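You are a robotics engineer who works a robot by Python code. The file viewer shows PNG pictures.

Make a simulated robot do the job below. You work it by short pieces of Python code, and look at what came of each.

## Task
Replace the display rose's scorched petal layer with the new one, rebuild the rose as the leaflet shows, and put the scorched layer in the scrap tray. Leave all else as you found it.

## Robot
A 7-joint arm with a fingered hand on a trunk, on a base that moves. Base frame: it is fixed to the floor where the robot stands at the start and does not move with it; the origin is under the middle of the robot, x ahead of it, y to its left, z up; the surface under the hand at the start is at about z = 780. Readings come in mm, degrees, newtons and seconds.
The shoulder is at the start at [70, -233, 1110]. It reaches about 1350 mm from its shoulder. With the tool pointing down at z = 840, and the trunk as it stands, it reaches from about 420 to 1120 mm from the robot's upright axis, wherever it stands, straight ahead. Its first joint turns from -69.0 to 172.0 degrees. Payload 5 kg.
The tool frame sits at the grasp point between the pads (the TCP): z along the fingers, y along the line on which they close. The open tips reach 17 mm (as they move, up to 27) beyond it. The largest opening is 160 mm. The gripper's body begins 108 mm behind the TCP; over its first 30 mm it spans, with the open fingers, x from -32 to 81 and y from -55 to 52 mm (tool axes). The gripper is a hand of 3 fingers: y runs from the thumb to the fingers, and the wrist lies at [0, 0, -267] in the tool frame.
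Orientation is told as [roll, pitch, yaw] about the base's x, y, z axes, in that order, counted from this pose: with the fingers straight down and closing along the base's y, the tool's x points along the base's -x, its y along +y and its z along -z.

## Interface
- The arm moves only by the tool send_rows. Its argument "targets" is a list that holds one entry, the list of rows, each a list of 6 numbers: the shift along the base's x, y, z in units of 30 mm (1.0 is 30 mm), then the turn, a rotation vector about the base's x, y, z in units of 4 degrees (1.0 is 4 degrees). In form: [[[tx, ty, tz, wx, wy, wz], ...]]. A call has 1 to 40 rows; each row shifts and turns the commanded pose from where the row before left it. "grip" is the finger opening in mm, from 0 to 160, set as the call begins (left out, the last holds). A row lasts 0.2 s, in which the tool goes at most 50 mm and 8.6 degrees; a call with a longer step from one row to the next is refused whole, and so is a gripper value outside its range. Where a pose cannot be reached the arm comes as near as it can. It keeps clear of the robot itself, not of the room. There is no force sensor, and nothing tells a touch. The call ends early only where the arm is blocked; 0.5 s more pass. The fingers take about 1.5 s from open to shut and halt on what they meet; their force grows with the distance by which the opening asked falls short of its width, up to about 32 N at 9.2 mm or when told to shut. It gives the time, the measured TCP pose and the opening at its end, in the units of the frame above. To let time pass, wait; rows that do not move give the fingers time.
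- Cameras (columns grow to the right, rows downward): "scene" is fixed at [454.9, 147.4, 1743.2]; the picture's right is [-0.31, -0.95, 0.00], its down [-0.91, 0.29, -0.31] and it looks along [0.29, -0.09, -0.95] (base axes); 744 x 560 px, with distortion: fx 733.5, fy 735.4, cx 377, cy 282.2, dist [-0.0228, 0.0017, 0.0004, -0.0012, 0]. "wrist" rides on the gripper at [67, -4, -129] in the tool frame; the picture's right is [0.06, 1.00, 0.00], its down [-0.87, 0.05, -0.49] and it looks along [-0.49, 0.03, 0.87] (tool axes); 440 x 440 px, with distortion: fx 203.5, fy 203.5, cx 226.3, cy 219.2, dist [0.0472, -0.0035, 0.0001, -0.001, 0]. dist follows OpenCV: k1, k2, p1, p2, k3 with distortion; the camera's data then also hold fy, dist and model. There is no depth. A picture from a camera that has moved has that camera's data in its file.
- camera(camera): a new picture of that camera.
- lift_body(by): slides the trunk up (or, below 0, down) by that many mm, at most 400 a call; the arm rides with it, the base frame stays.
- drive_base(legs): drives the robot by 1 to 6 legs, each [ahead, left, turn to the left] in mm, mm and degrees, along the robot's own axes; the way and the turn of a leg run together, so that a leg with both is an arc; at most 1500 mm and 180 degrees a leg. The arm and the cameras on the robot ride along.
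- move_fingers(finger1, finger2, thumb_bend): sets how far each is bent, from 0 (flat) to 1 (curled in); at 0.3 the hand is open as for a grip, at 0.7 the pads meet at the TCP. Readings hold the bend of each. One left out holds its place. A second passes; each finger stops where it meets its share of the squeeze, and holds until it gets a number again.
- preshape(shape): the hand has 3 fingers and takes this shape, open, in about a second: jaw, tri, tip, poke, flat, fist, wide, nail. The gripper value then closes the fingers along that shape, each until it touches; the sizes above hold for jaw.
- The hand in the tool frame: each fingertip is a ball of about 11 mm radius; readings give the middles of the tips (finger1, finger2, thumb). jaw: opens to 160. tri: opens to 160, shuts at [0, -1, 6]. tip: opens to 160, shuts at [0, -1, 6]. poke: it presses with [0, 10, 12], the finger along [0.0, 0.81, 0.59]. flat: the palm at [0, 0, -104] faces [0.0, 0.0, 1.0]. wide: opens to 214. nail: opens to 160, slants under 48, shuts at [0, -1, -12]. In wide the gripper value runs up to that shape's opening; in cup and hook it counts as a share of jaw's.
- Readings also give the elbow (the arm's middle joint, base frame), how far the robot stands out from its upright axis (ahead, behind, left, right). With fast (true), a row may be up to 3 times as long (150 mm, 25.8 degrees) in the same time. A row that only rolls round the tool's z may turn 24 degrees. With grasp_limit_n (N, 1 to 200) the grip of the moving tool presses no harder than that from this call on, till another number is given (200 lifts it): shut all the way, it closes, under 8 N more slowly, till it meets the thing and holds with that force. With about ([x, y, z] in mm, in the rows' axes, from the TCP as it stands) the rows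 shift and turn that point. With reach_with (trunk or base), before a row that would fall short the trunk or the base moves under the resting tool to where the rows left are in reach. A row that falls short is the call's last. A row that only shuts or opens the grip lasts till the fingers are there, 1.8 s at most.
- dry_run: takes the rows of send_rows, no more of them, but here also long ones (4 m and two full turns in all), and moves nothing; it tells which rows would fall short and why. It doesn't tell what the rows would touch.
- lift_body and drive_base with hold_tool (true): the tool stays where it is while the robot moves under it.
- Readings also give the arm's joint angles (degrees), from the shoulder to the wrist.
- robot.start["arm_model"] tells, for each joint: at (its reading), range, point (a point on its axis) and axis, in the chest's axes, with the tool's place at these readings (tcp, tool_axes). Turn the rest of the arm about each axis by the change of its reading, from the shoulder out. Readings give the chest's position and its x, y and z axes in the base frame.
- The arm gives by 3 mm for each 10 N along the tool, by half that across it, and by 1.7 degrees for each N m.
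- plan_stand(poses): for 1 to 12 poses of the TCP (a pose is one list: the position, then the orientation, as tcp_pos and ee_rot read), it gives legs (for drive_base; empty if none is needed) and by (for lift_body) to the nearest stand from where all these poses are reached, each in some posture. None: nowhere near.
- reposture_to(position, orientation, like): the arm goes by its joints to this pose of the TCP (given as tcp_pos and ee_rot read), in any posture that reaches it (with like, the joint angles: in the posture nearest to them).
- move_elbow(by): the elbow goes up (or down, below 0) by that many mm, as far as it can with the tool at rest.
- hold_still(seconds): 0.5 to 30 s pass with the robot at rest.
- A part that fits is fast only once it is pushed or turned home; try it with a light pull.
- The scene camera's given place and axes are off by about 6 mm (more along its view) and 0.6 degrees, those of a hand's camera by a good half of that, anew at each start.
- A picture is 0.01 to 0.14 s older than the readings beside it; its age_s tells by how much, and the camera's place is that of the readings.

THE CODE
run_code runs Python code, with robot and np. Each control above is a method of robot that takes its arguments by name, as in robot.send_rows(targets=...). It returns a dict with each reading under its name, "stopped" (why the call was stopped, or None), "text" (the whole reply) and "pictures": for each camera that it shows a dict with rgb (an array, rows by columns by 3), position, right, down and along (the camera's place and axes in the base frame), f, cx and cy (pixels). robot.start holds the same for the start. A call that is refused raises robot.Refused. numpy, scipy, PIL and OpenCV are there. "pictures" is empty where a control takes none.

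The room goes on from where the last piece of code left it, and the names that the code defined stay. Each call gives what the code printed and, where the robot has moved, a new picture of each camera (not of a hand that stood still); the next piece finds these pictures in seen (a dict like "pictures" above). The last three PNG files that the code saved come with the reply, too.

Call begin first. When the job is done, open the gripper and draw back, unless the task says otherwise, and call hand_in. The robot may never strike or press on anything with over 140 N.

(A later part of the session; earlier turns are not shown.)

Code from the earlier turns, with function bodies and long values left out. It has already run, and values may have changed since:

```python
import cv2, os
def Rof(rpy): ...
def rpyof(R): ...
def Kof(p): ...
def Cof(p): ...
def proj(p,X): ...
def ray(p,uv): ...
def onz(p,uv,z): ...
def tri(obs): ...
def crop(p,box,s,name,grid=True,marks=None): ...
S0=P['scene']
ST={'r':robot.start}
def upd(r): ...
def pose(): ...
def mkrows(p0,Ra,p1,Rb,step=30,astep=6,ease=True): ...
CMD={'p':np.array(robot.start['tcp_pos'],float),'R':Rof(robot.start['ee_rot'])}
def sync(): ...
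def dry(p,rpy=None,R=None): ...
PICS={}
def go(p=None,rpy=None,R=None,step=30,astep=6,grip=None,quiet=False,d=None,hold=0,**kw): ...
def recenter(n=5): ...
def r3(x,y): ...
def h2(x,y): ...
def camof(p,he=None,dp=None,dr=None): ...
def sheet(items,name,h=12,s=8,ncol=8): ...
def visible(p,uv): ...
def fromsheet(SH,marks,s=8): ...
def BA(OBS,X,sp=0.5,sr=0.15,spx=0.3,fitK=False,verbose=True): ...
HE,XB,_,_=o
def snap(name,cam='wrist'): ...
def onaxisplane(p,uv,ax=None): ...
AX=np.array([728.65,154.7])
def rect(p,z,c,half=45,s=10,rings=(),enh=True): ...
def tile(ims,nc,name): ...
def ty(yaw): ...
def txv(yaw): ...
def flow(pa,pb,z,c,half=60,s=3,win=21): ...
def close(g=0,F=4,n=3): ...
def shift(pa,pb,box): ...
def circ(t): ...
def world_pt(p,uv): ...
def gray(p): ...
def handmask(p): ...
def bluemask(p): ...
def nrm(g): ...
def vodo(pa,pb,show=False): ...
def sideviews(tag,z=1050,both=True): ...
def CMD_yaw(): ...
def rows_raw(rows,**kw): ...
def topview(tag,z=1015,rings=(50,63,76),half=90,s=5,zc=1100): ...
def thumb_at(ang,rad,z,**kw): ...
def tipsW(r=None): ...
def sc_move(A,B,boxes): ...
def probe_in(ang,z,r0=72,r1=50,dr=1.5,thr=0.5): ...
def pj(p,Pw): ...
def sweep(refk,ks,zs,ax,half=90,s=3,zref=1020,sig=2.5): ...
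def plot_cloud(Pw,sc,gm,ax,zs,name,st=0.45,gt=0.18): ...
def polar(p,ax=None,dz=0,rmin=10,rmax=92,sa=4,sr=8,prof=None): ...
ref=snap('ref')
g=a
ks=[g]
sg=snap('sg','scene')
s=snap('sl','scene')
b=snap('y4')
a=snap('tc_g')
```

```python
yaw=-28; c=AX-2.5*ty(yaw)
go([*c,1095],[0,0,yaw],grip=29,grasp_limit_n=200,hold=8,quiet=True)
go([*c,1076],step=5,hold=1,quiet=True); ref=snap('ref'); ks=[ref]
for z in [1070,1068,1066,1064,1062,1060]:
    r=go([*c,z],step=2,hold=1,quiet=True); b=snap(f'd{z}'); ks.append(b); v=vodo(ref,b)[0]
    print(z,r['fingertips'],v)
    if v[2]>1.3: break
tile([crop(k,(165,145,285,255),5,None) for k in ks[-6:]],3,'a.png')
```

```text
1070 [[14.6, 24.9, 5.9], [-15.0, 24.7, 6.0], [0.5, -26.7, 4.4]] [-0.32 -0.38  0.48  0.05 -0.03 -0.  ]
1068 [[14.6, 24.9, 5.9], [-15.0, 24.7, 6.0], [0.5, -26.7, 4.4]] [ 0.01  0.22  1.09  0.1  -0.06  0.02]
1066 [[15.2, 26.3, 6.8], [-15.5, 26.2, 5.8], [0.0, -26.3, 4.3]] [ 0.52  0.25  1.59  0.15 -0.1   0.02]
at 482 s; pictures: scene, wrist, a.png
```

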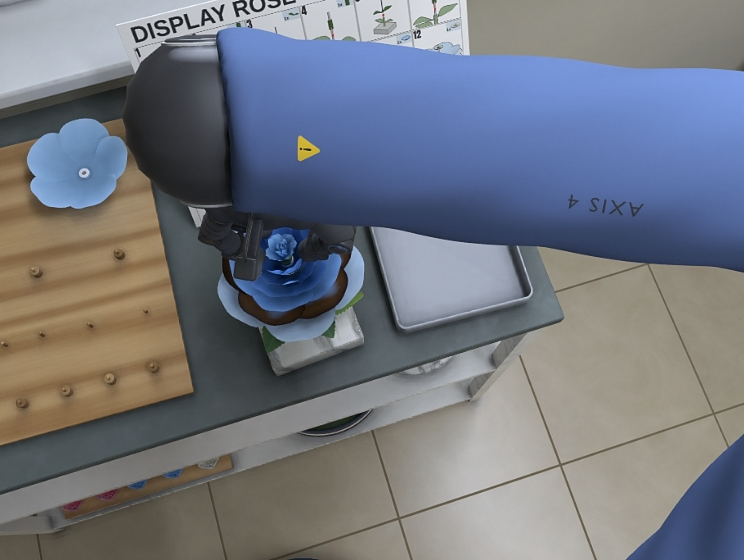

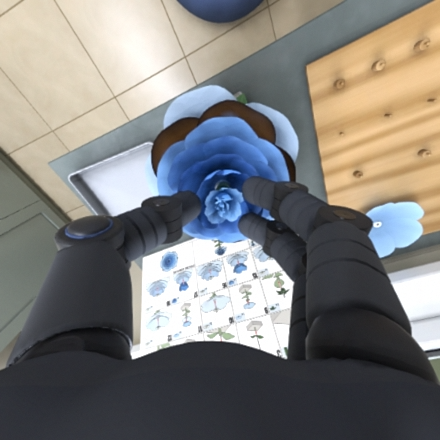

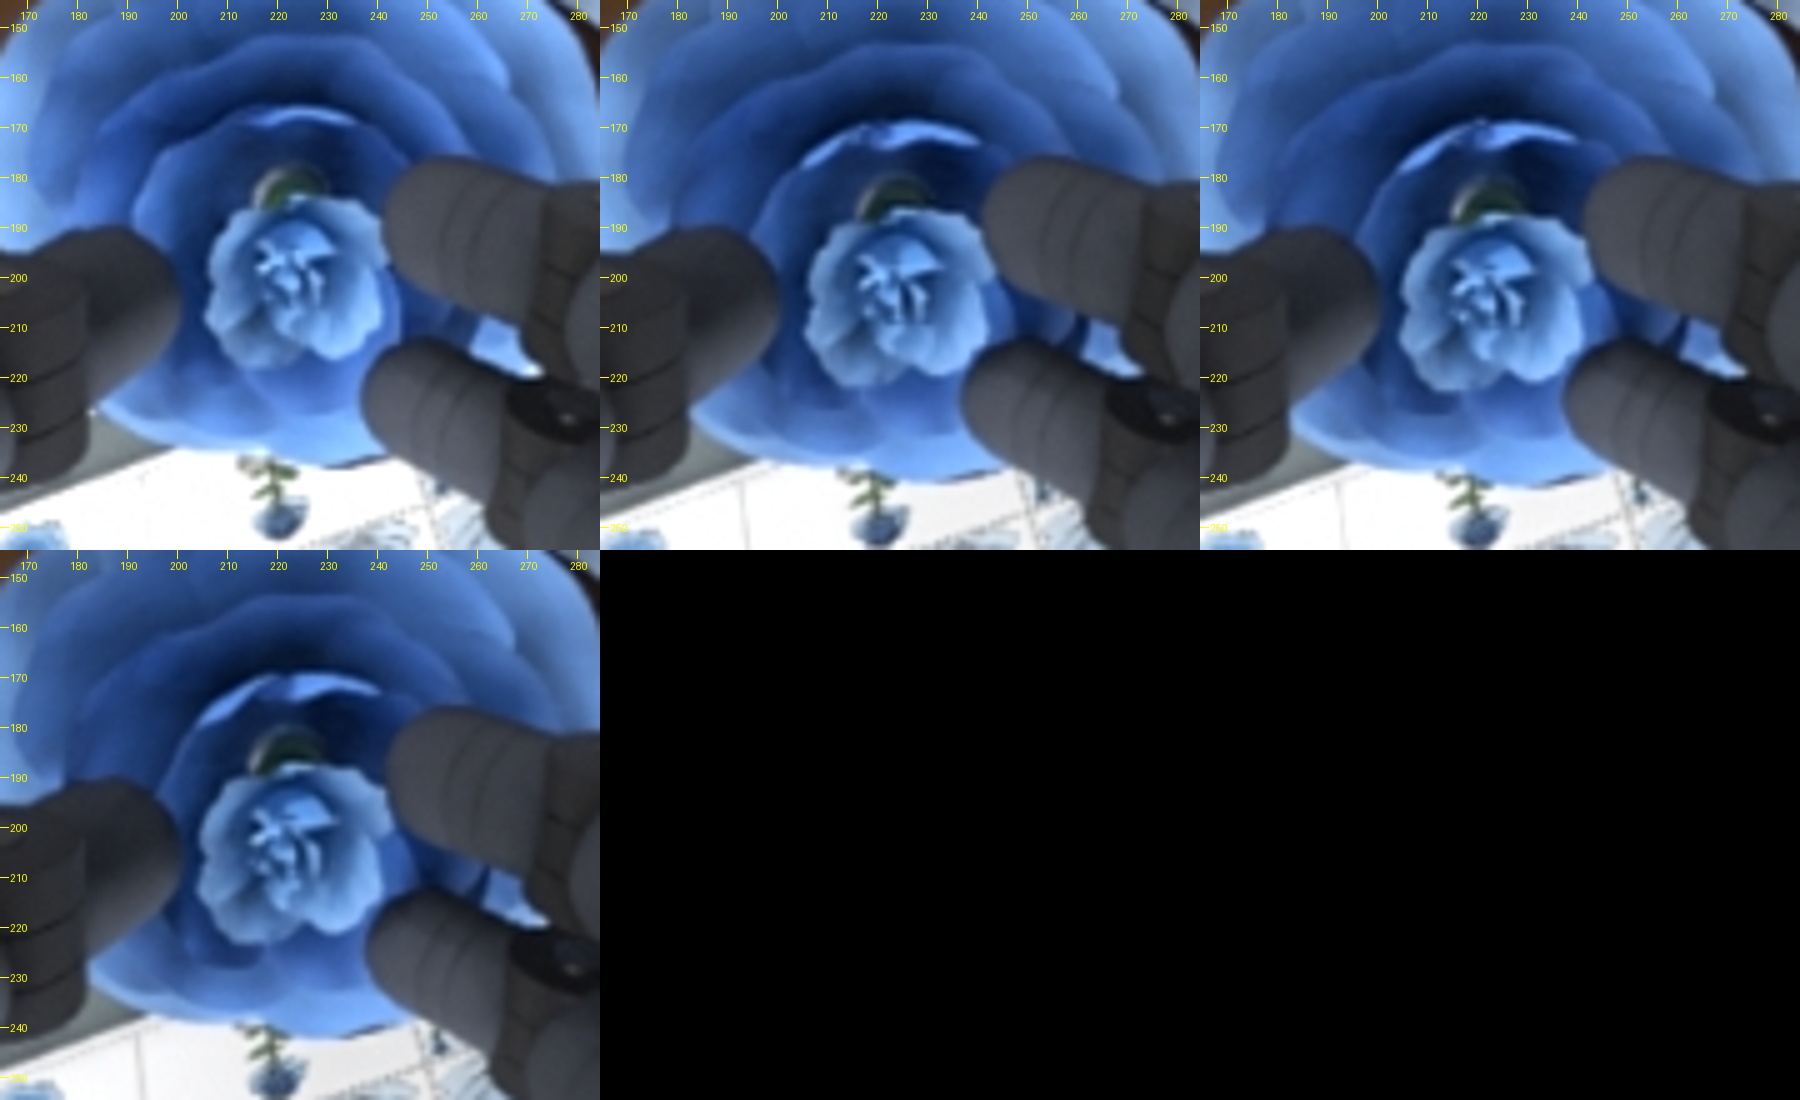

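```python
go([*c,1075],step=3,quiet=True)
go([*c,1130],step=20,quiet=True)
go([800,420,1130],[0,0,0],grip=160,quiet=True)
NX=XB['N'][:2].copy()
go([*NX,1000],quiet=True)
go([NX[0],NX[1]+5,890],hold=2,quiet=True); snap('n0')
go([NX[0]+60,NX[1]+5,900],hold=2,quiet=True); snap('nc')
go([NX[0],NX[1]+5,900],quiet=True)
go([NX[0],NX[1]+5,890],[0,0,-80],astep=8,hold=2,quiet=True); snap('n280')
go([NX[0],NX[1]+5,890],[0,0,0],astep=8,quiet=True)
go([NX[0],NX[1]+15,890],[0,0,60],astep=8,hold=2,quiet=True); snap('n60')
go([NX[0],NX[1]+15,890],[0,0,0],astep=8,quiet=True)
Pw,sc,gm=sweep('nc',['n0','n280','n60'],np.arange(795,860,1.),NX,zref=830)
plot_cloud(Pw,sc,gm,NX,(795,859),'a.png',0.5,0.15)
polar(PICS['nc'],NX,prof=[(8,803),(55,828),(70,836)],rmin=2,rmax=80).save('b.png')
```

```text
at 502 s; pictures: scene, wrist, a.png, b.png
```

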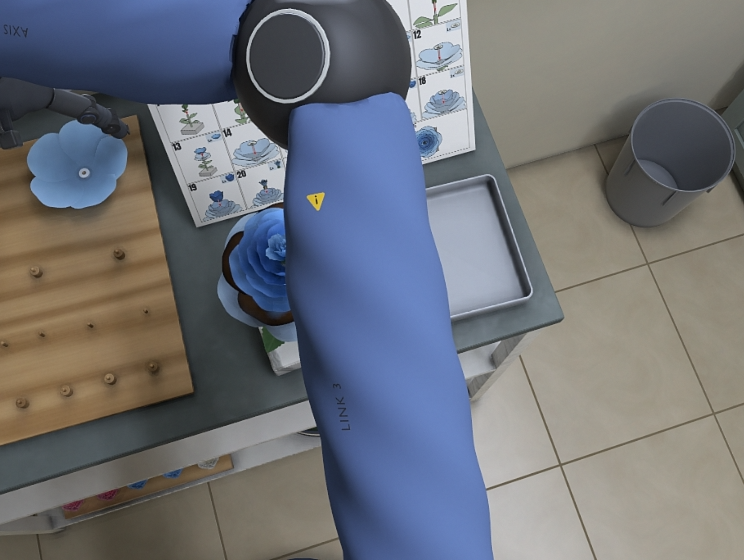

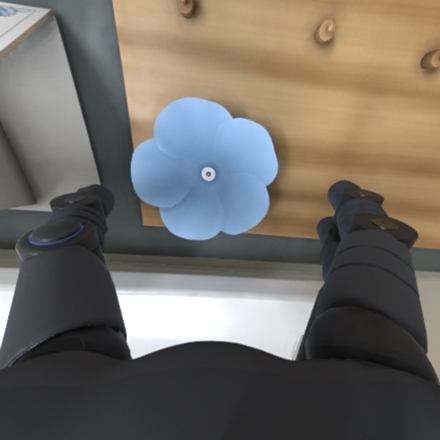

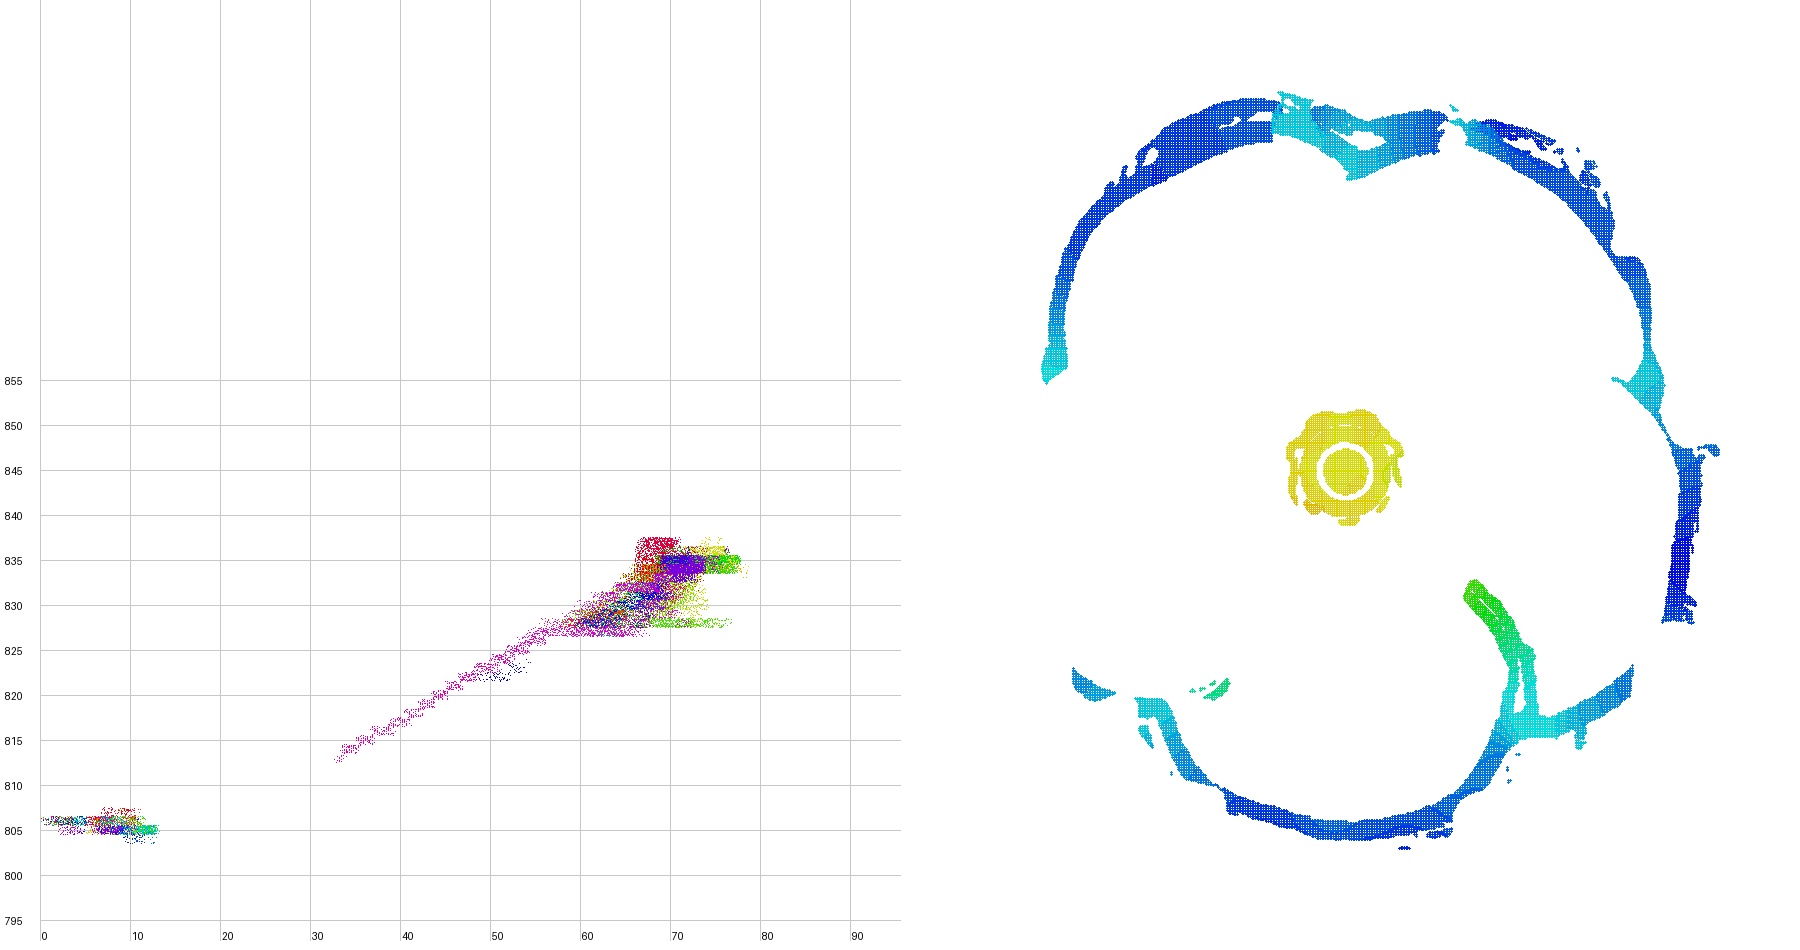

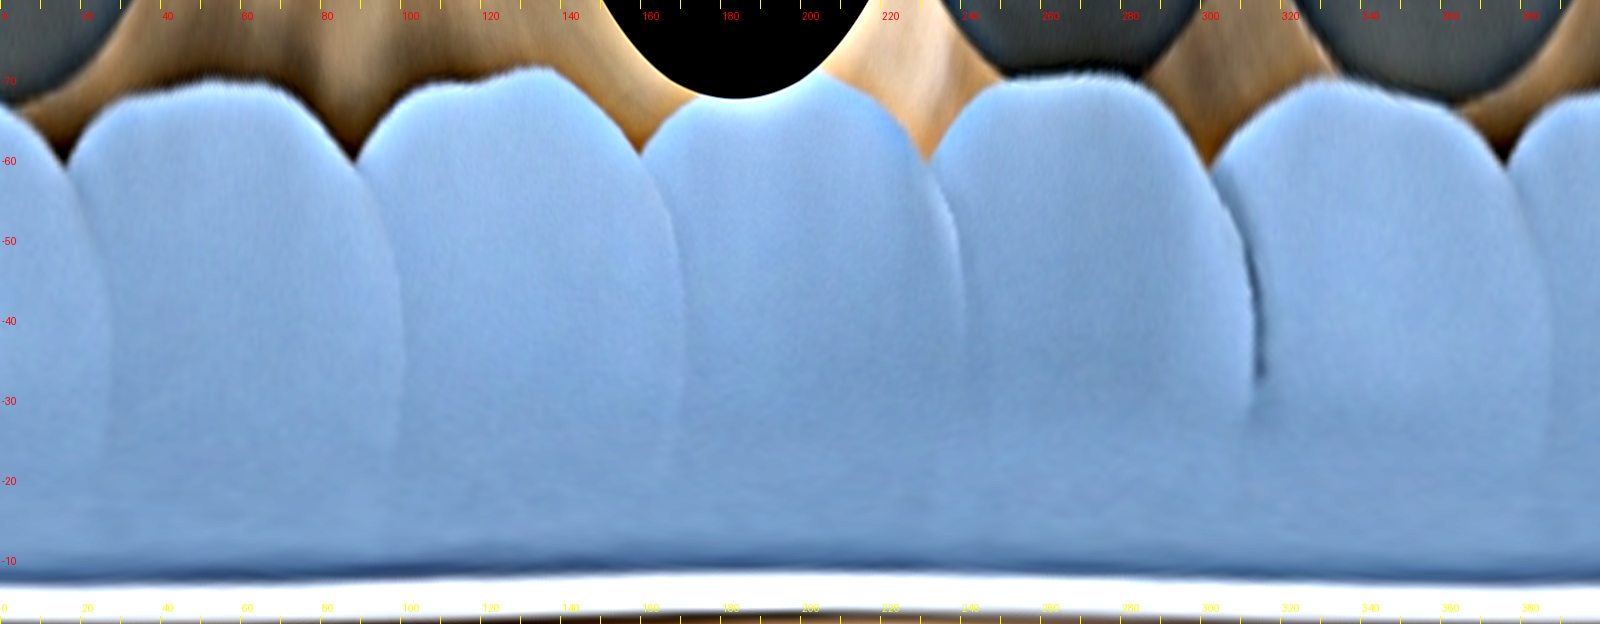

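```python
go([NX[0],NX[1]+130,890],[0,0,0],grip=130,hold=4,quiet=True)
TH=np.array([0,-76.5,5.0])
NB=[(24,168,44,190),(42,198,74,214),(108,168,130,192),(112,140,132,160)]
def probe_dn(cx,ang,rad,z0,z1,dz=1.5,thr=0.35,boxes=NB):
    b=np.r_[cx+rad*np.array([np.cos(np.radians(ang)),np.sin(np.radians(ang))]),z0]; off=CMD['R']@TH
    go(b-off,step=15,hold=1,quiet=True); A=snap('spA','scene'); hit=None
    for z in np.arange(z0-dz,z1,-dz):
        b[2]=z; go(b-off,step=5,quiet=True); B=snap('spB','scene'); m=sc_move(A,B,boxes)
        if np.sort(np.hypot(*m.T))[-2]>thr: hit=z; break
    b[2]=z0; go(b-off,step=5,quiet=True)
    print(ang,rad,'hit',hit,m.ravel()); return hit
for ang in [52,64,76,88,100,112]:
    probe_dn(NX,ang,60,849,822)
crop(PICS['spB'],(0,100,160,230),6,'a.png')
```

```text
52 60 hit 847.5 [-0.    0.02  0.05 -0.01  1.09  0.47  1.71 -0.15]
64 60 hit 847.5 [-0.03 -0.01  0.1   0.   -1.13  0.59 -1.4   0.64]
76 60 hit 847.5 [ 0.08  0.41  0.06  0.   -0.92  0.18 -1.02  0.07]
88 60 hit 847.5 [ 0.36  0.49  0.07 -0.    0.93 -0.49  0.89 -0.53]
100 60 hit 847.5 [ 0.    0.36  0.06  0.   -0.69  0.93 -1.62  0.63]
112 60 hit 847.5 [ 0.85  0.21  0.1   0.02  0.14 -0.25  0.64 -0.03]
at 515 s; pictures: scene, wrist, a.png
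```

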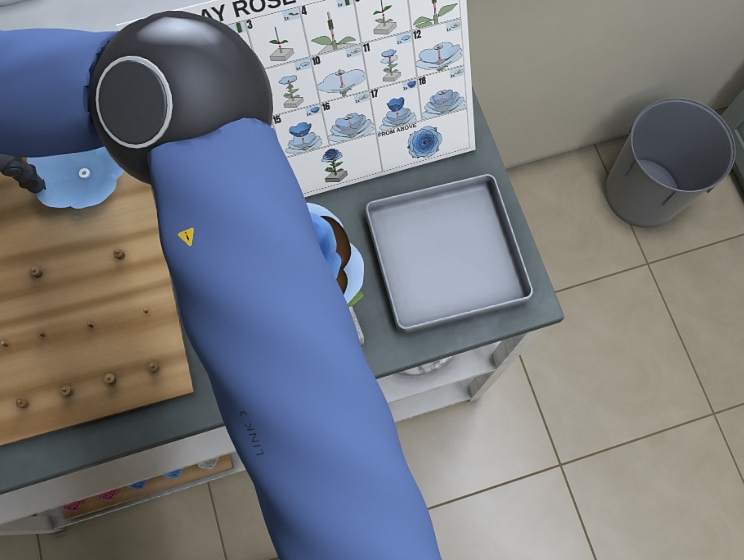

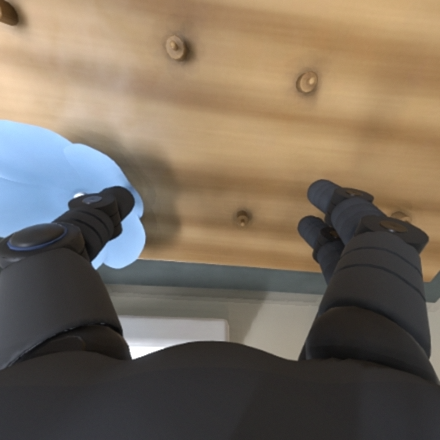

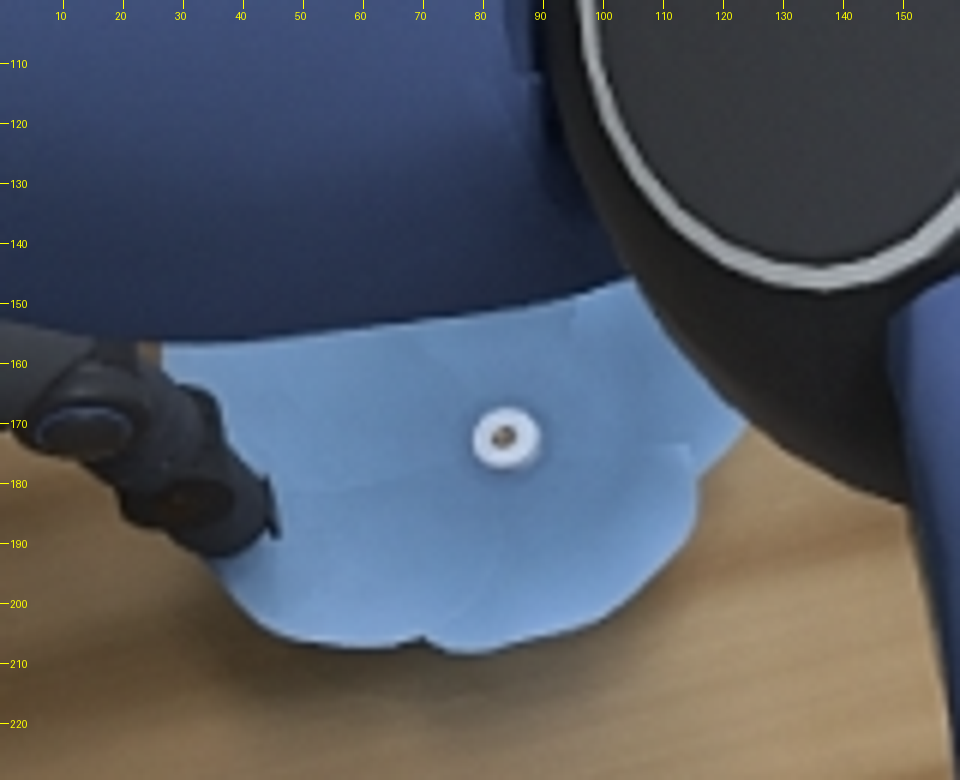

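```python
NB=[(56,198,84,214),(84,188,116,212),(104,177,121,196)]
for ang in [52,64,76,88,100,112]:
    probe_dn(NX,ang,60,848,822,boxes=NB,thr=0.3)
crop(PICS['spB'],(0,100,160,230),6,'a.png')
```

```text
52 60 hit 845.0 [-0.02 -0.01  1.5  -0.4   2.69  2.3 ]
64 60 hit 846.5 [-0.02 -0.02 -0.55  0.22 -0.59  0.1 ]
76 60 hit 846.5 [-0.04 -0.02  0.6  -0.31  0.82 -0.56]
88 60 hit 846.5 [-0.01 -0.03 -0.79  0.41 -0.59  0.44]
100 60 hit 842.0 [-0.11  0.33 -0.97  0.36  0.36 -1.27]
112 60 hit 843.5 [-0.15  0.37 -0.7   0.35 -0.42 -0.04]
at 531 s; pictures: scene, wrist, a.png
```

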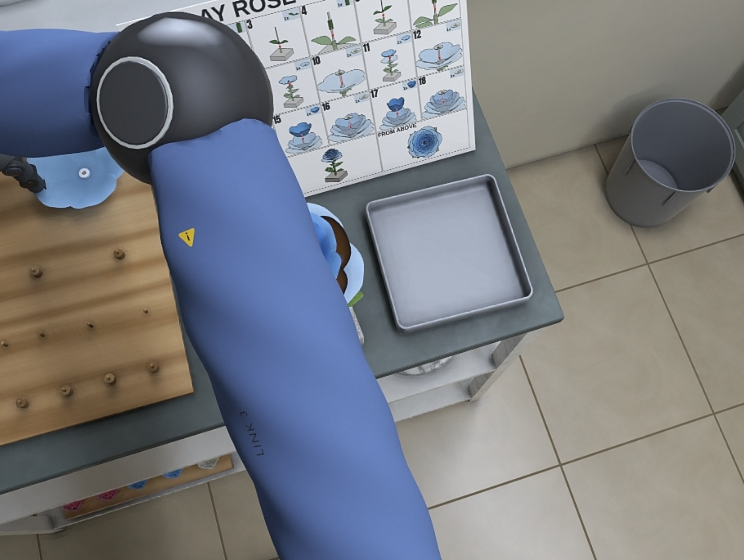

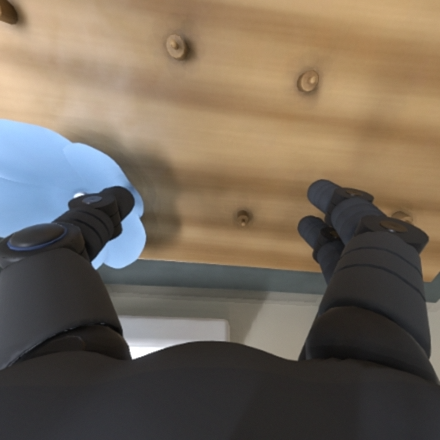

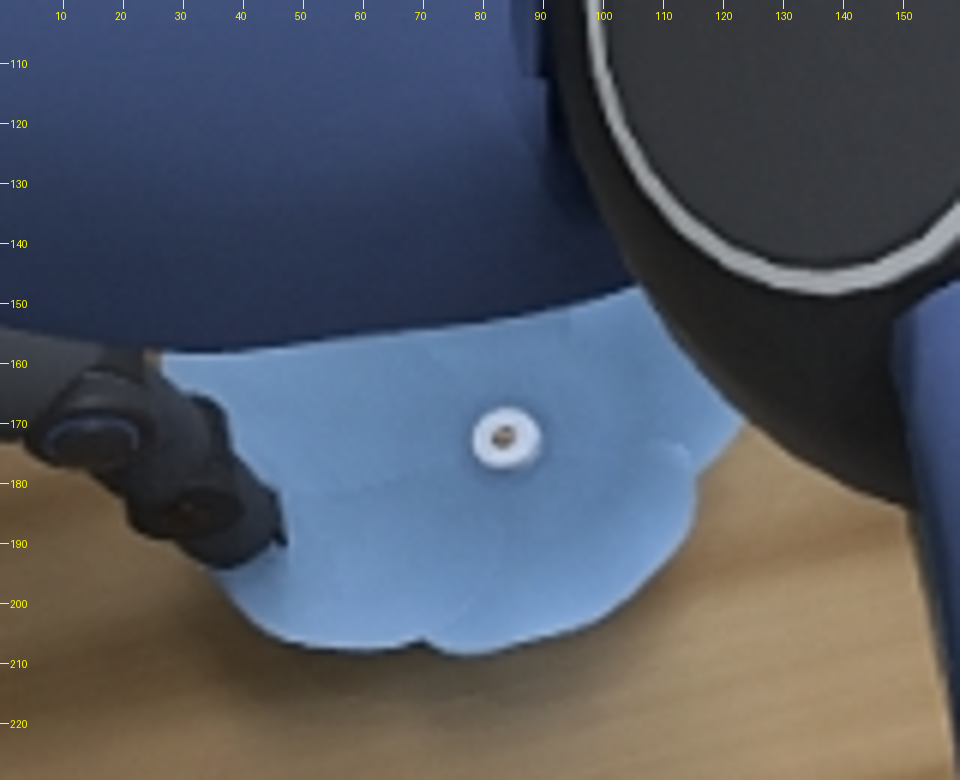

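```python
NB=[(56,198,84,214),(60,200,88,214),(76,165,93,181)]
for ang in [40,52,64,76,82,88,94,100,112,124]:
    probe_dn(NX,ang,60,848,822,dz=1.2,boxes=NB,thr=0.18)
```

```text
40 60 hit 844.3999999999999 [-0.15 -0.13 -0.19 -0.12  1.5  -0.24]
52 60 hit 843.1999999999998 [-0.15 -0.08 -0.19 -0.08  1.7  -0.26]
64 60 hit 844.3999999999999 [-0.22 -0.15 -0.24 -0.11  0.66  0.61]
76 60 hit 843.1999999999998 [-0.42 -0.06 -0.43 -0.04  1.01  0.15]
82 60 hit 840.7999999999997 [-0.86 -0.01 -0.93 -0.08  0.83 -0.63]
88 60 hit 839.5999999999997 [-0.99 -0.08 -1.08 -0.15 -0.11 -0.19]
94 60 hit 841.9999999999998 [-0.14  0.3  -0.16  0.26 -0.2   0.13]
100 60 hit 843.1999999999998 [-0.17  0.17 -0.17  0.19 -0.02  0.04]
112 60 hit 843.1999999999998 [-0.17  0.32 -0.17  0.31 -0.15  0.04]
124 60 hit 841.9999999999998 [-0.06  0.34 -0.13  0.34 -0.12  0.02]
at 569 s; pictures: scene, wrist
```

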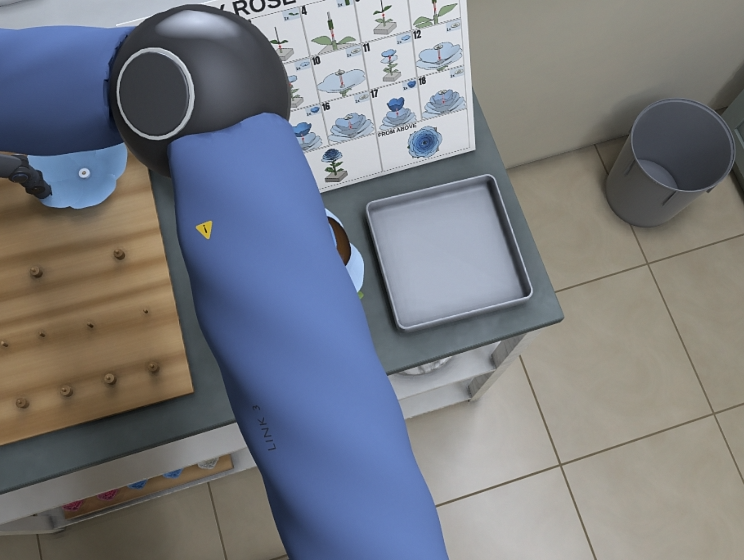

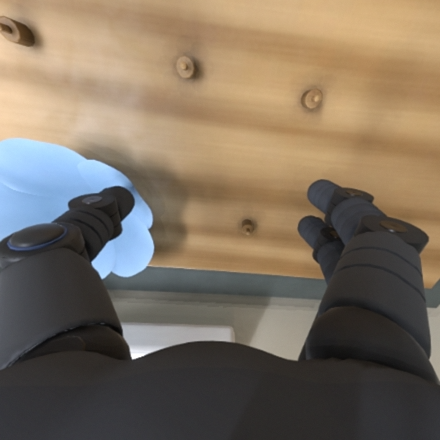

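```python
go(d=[0,0,40],quiet=True)
yaw=33; cN=NX+4*ty(yaw)
go([*cN,890],[0,0,yaw],grip=150,hold=3,quiet=True)
go([*cN,833],step=10,hold=2,quiet=True); ref=snap('refN')
def tipsW(r=None,ax=None):
    ax=AX if ax is None else ax
    r=r or ST['r']; t=np.array(r['fingertips']); Wp=CMD['p']+t@CMD['R'].T
    d=Wp[:,:2]-ax; return np.c_[np.degrees(np.arctan2(d[:,1],d[:,0]))%360,np.hypot(d[:,0],d[:,1]),Wp[:,2]]
print(tipsW(ax=NX))
ks=[ref]
for g_ in [134,128,122]:
    r=close(g_,2); print(g_,tipsW(ax=NX).ravel()); ks.append(snap(f'Ng{g_}'))
tile([crop(k,(90,90,360,290),3.4,None) for k in ks],2,'a.png')
```

```text
[[132.28  91.19 827.7 ]
 [113.15  91.75 826.8 ]
 [303.41  84.2  828.1 ]]
t 575.6 open 135.3 [[15.5, 78.7, 6.9], [-15.2, 77.7, 6.8], [0.2, -79.3, 4.8]] [0.36, 0.36, 0.37] err [-0.05 -0.35 -1.3 ] [-0.06 -0.28  0.1 ]
134 [133.62  84.14 826.1  112.46  83.1  826.2  302.85  75.3  828.2 ]
t 578.1 open 128.5 [[14.7, 73.3, 5.5], [-15.2, 74.1, 6.0], [-0.2, -76.5, 4.9]] [0.38, 0.38, 0.38] err [-0.05 -0.35 -1.3 ] [-0.06 -0.28  0.1 ]
128 [133.77  78.69 827.5  111.99  79.57 827.   303.16  72.5  828.1 ]
t 584.6 open 121.1 [[14.8, 71.8, 6.2], [-14.9, 70.4, 6.3], [0.2, -73.2, 4.7]] [0.4, 0.4, 0.4] err [ 0.05 -0.55 -1.4 ] [-0.06 -0.28  0.1 ]
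122 [134.05  77.23 826.8  111.68  75.88 826.7  302.83  69.2  828.3 ]
at 585 s; pictures: scene, wrist, a.png
```

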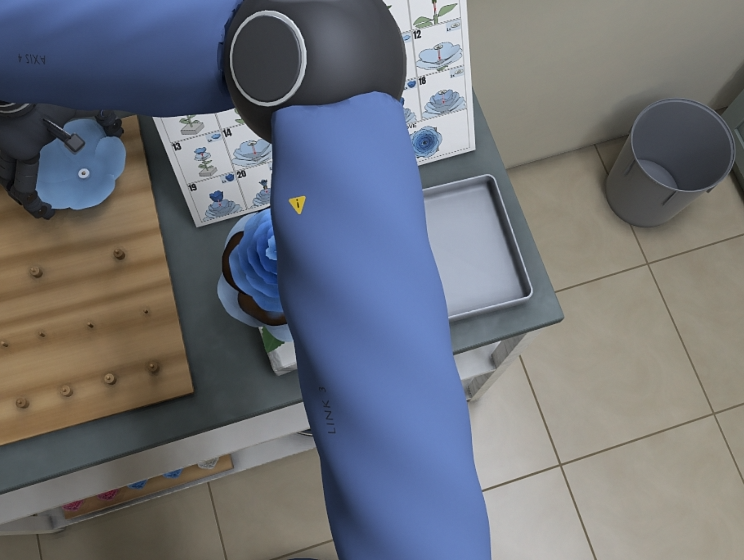

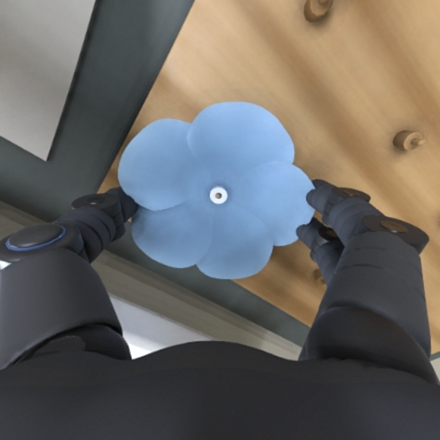

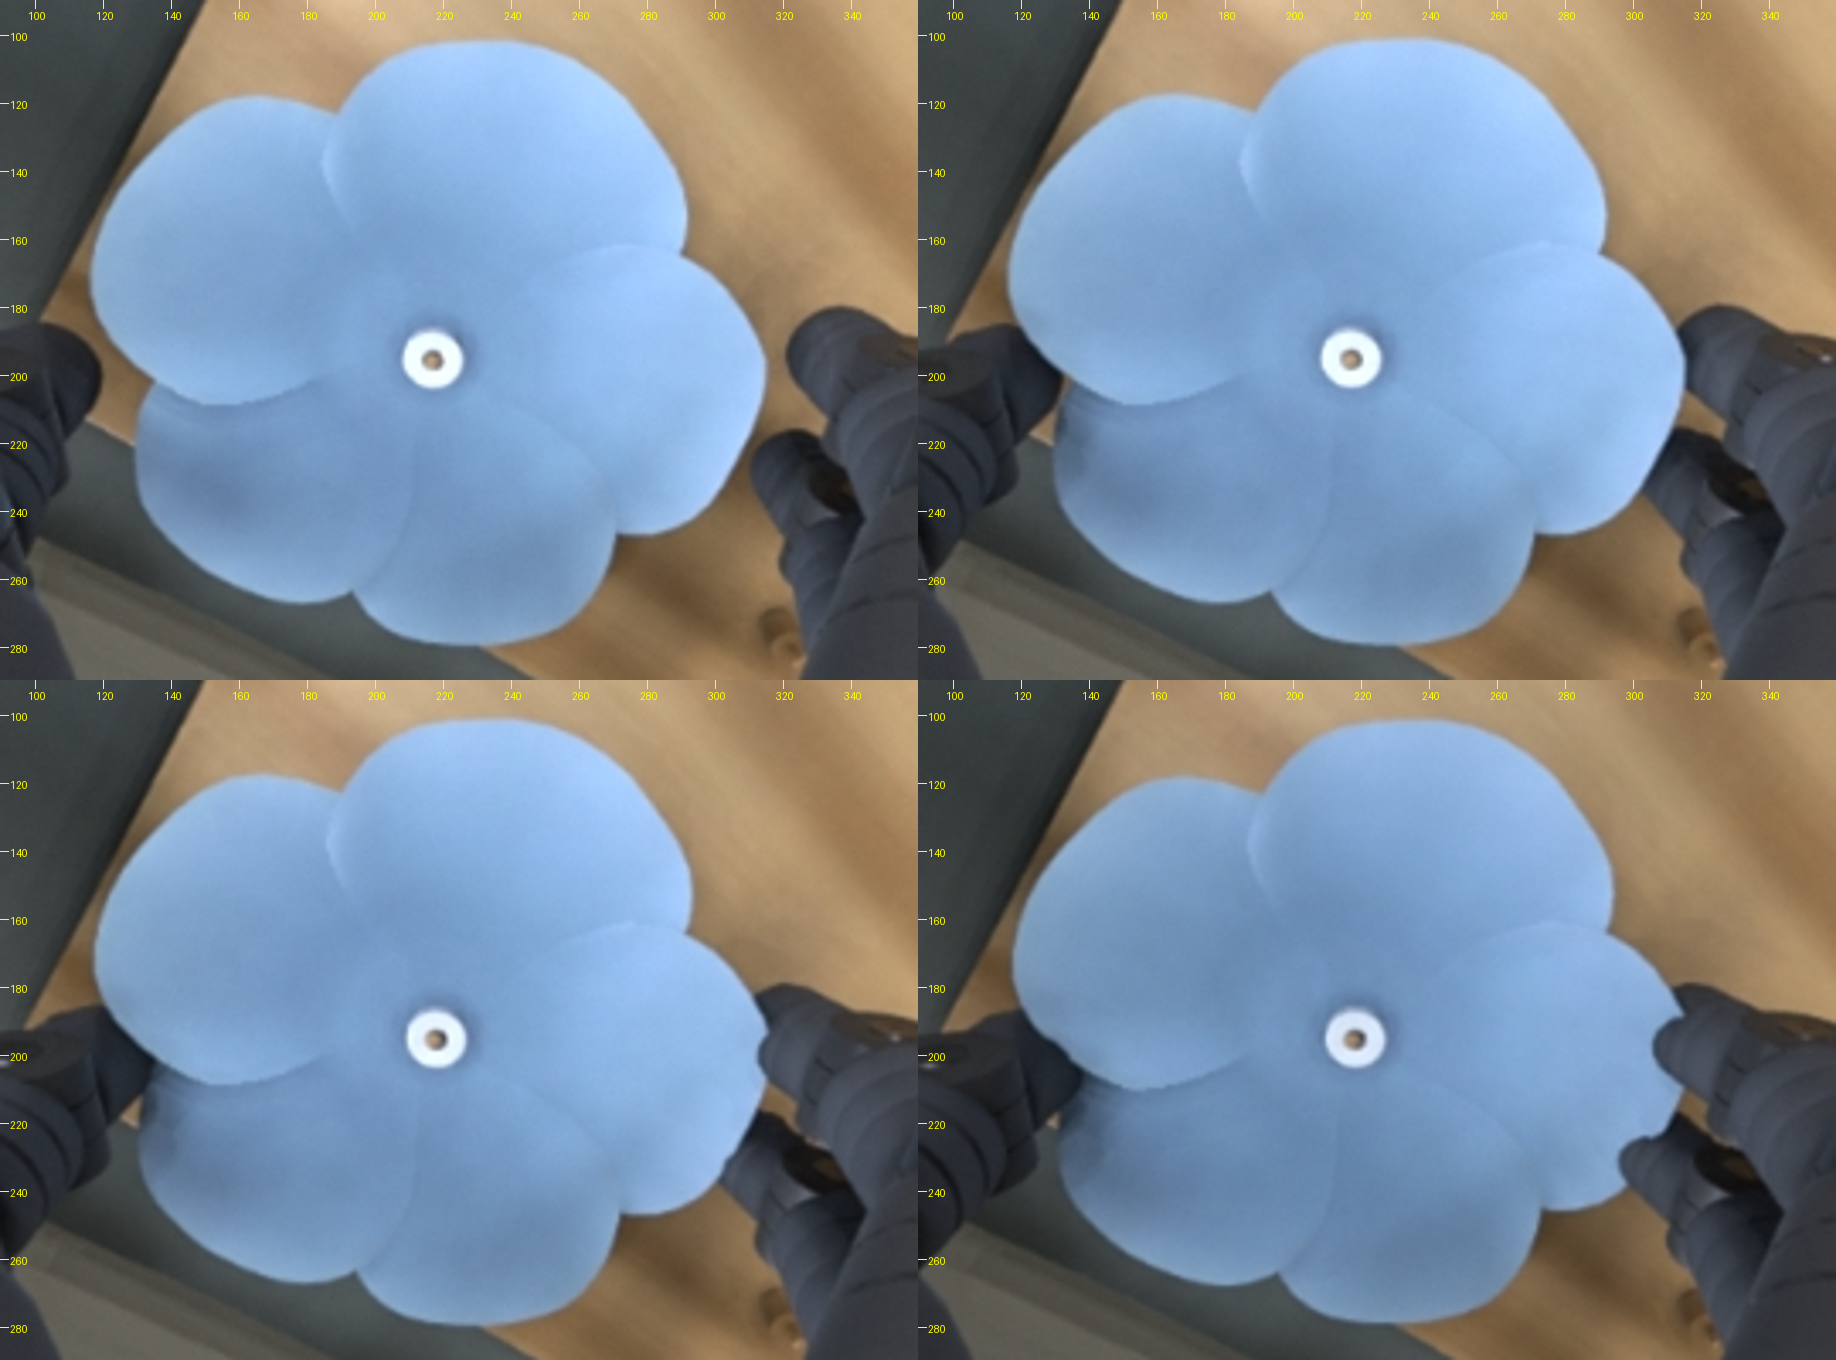

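```python
ks=[PICS['Ng122']]
for g_ in [117,112,107]:
    r=close(g_,2); print(g_,tipsW(ax=NX).ravel()); b=snap(f'Ng{g_}'); ks.append(b); sh=shift(ks[0],b,(205,183,231,208)); print('hub',sh,shift(ks[0],b,(190,95,280,125)),shift(ks[0],b,(180,255,260,285)))
    if r['opening']>g_+2.5 or np.abs(sh[:2]).max()>2: break
tile([crop(k,(90,90,360,290),3.4,None) for k in ks],2,'a.png')
```

```text
t 586.3 open 120.3 [[14.8, 71.8, 6.2], [-14.9, 70.4, 6.3], [0.3, -73.1, 5.3]] [0.4, 0.4, 0.4] err [ 0.05 -0.45 -1.3 ] [-0.06 -0.28  0.1 ]
117 [134.05  77.23 826.8  111.68  75.88 826.7  302.75  69.1  827.7 ]
hub [-0.03 -0.04  1.  ] [-0.4   0.01  1.  ] [-0.13 -0.18  1.  ]
at 586 s; pictures: scene, wrist, a.png
```

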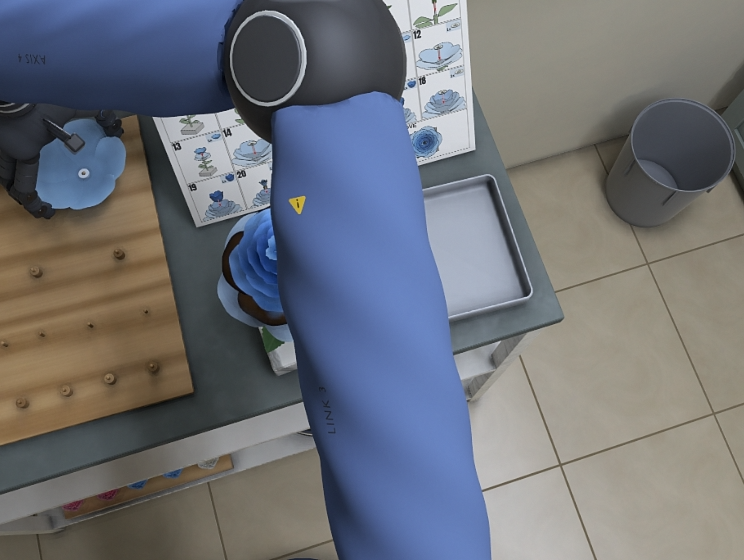

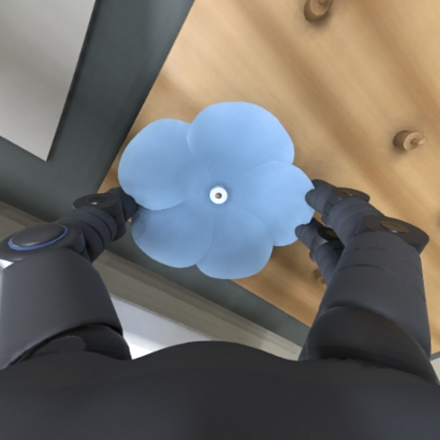

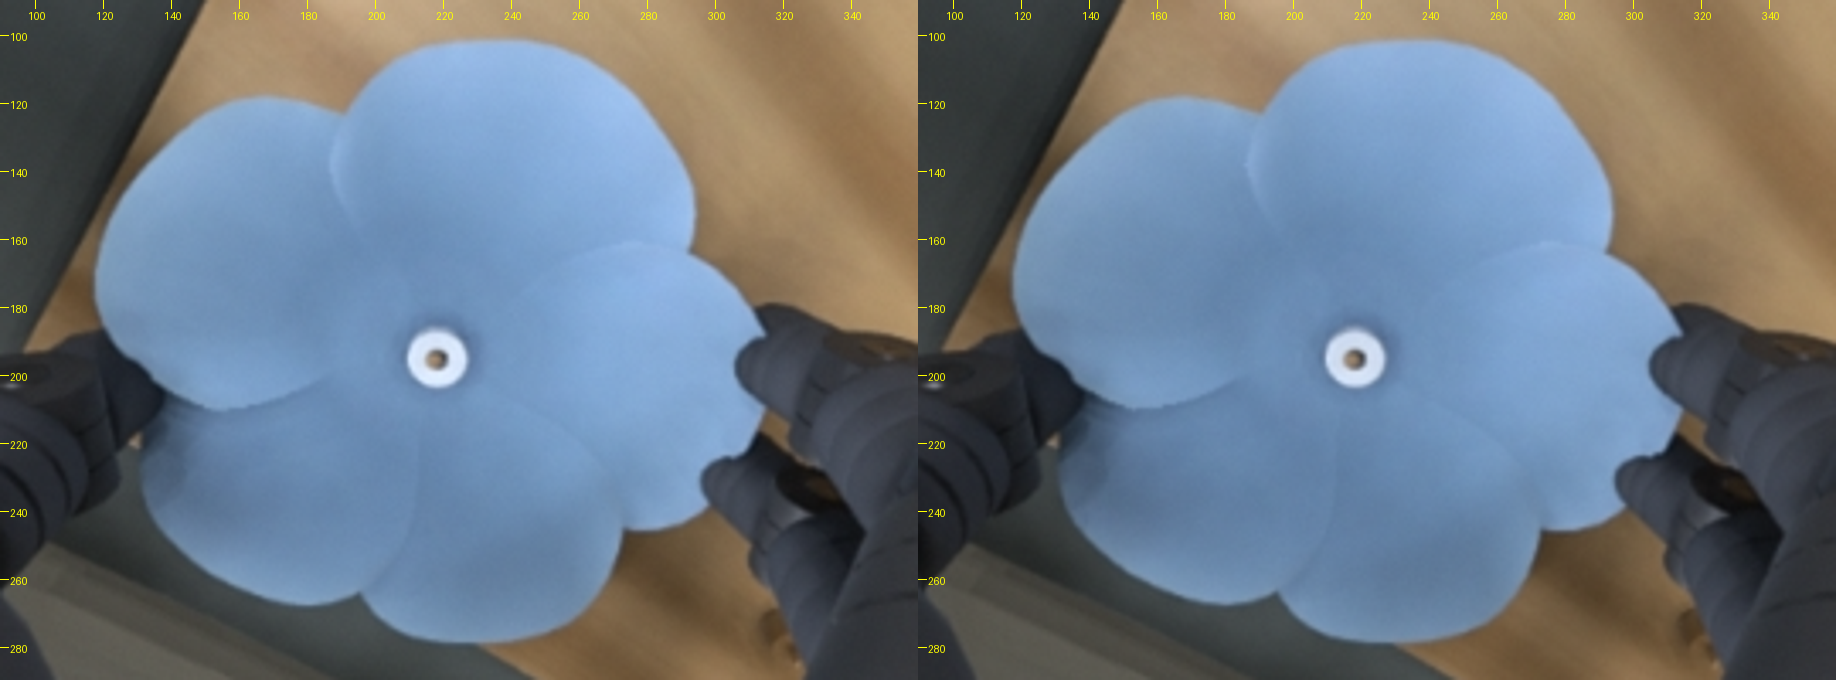

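```python
ks=[]
for g_,F in [(112,3),(112,4.5)]:
    r=close(g_,F); print(g_,F,tipsW(ax=NX).ravel()); b=snap(f'NF{F}'); ks.append(b); sh=shift(PICS['Ng122'],b,(205,183,231,208)); print('hub',sh)
    if r['opening']<115.5 or np.abs(sh[:2]).max()>2: break
tile([crop(k,(90,90,360,290),3.4,None) for k in ks],2,'a.png')
```

```text
t 588.0 open 121.2 [[15.3, 70.5, 6.8], [-15.2, 69.4, 7.0], [0.2, -71.9, 5.0]] [0.4, 0.4, 0.4] err [ 0.05 -0.45 -1.3 ] [-0.06 -0.28  0.1 ]
112 3 [134.61  76.05 826.2  111.3   74.96 826.   302.83  67.9  828.  ]
hub [-0.08 -0.05  1.  ]
t 589.6 open 119.6 [[14.9, 69.7, 5.6], [-15.1, 70.2, 6.4], [0.2, -71.9, 5.0]] [0.4, 0.4, 0.4] err [ 0.05 -0.45 -1.3 ] [-0.06 -0.28  0.1 ]
112 4.5 [134.43  75.19 827.4  111.5   75.72 826.6  302.83  67.9  828.  ]
hub [-0.01 -0.02  1.  ]
at 590 s; pictures: scene, wrist, a.png
```

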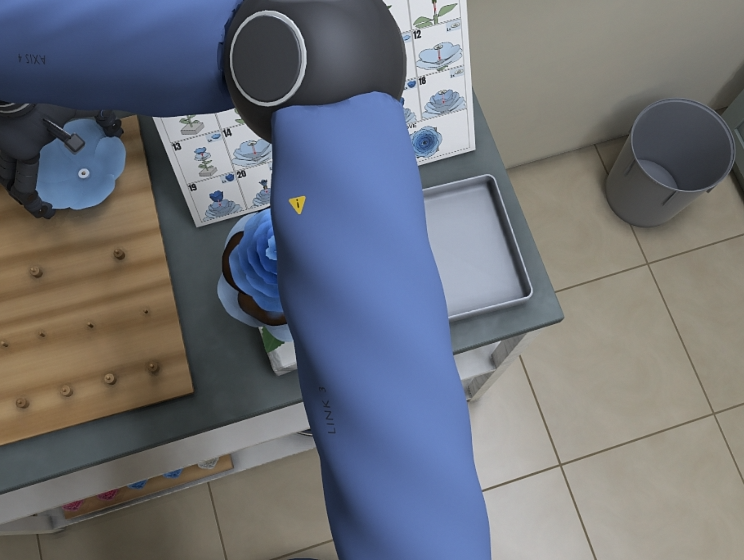

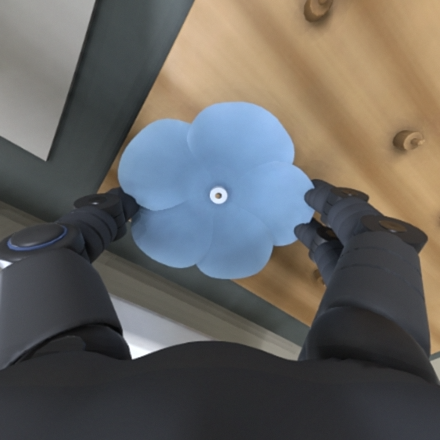

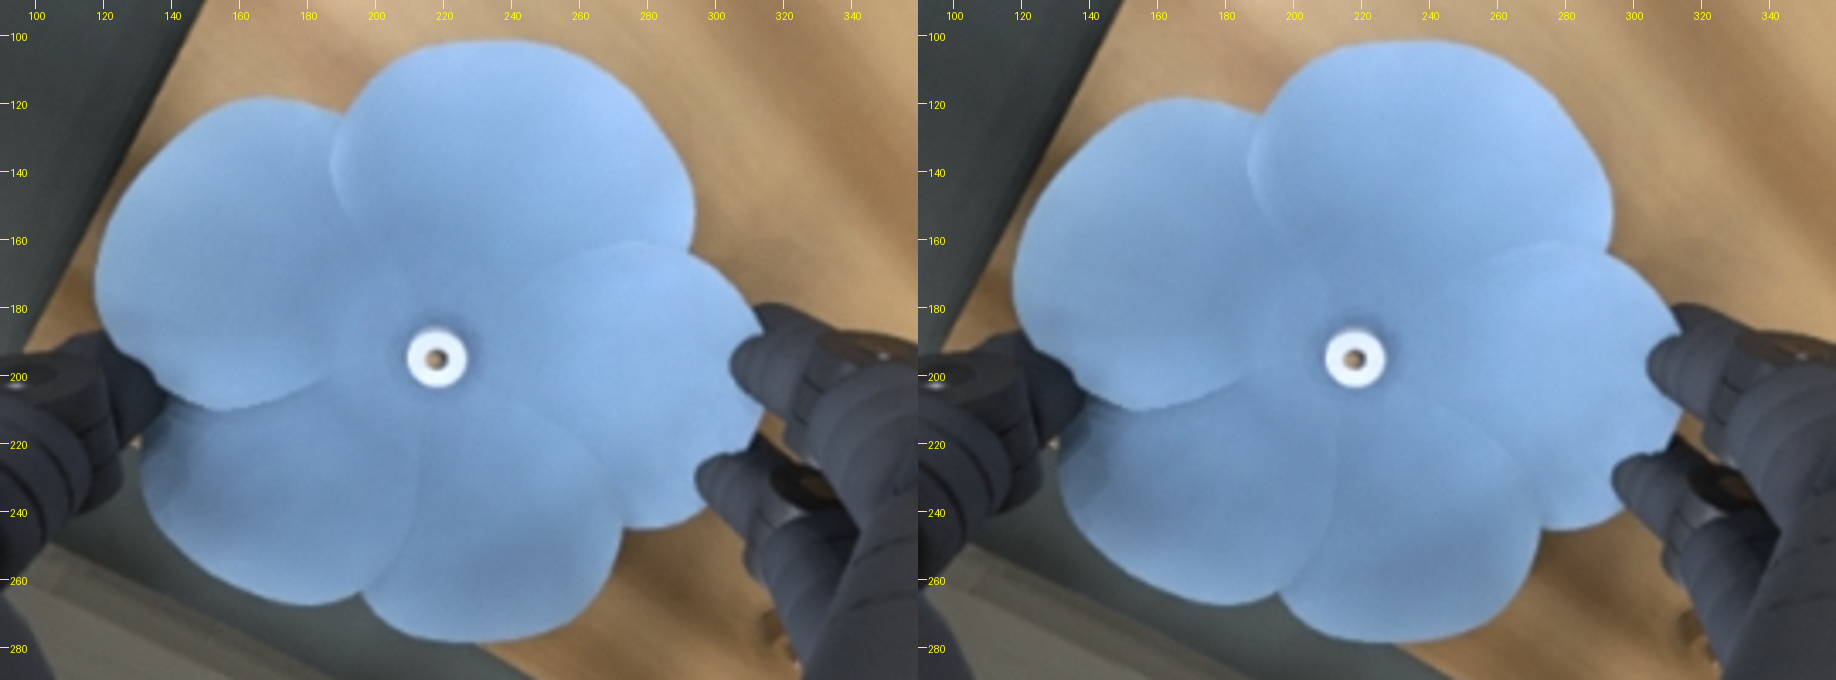

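```python
def hubfit(p,uv0,h=16):
    """centre and axes of the bright ring near uv0"""
    x0,y0=int(uv0[0])-h,int(uv0[1])-h; s=6
    a=cv2.resize(p['rgb'][y0:y0+2*h+1,x0:x0+2*h+1,0].astype(np.float32),None,fx=s,fy=s,interpolation=cv2.INTER_CUBIC)
    hi=np.percentile(a,93); lo=np.median(a); m=(a>(hi+lo)/2).astype(np.uint8)
    cs,_=cv2.findContours(m,cv2.RETR_EXTERNAL,cv2.CHAIN_APPROX_NONE); c_=max(cs,key=cv2.contourArea); (cx,cy),(w,hh),an=cv2.fitEllipse(c_)
    return np.array([x0+(cx+.5)/s-.5,y0+(cy+.5)/s-.5]),np.array([w,hh])/s
g=snap('Ng'); print(hubfit(g,(218,195)))
ks=[g]
def rep(tag):
    b=snap(tag); ks.append(b); print(tag,CMD['p'],ST['r']['opening'],hubfit(b,(218,195)),shift(g,b,(190,95,280,125))[:2],shift(g,b,(180,255,260,285))[:2])
go(d=[0,0,3],step=1.5,hold=1,quiet=True); rep('Nl3')
go(d=[0,0,8],step=2,hold=1,quiet=True); rep('Nl11')
upd(robot.hold_still(seconds=10)); rep('Nl11b')
tile([crop(k,(160,150,280,240),7,None) for k in ks],2,'a.png')
```

```text
(array([218.08, 195.06]), array([16.17, 17.22]))
Nl3 [1021.45  398.75  836.  ] 119.6 (array([218.08, 195.06]), array([16.24, 17.21])) [-0.09  0.03] [ 0.18 -0.03]
Nl11 [1021.45  398.75  844.  ] 119.6 (array([218.52, 195.2 ]), array([16.28, 17.19])) [0.49 0.02] [0.5  0.09]
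Nl11b [1021.45  398.75  844.  ] 120.3 (array([218.38, 195.49]), array([16.28, 17.17])) [0.29 0.01] [0.31 0.63]
at 602 s; pictures: scene, wrist, a.png
```

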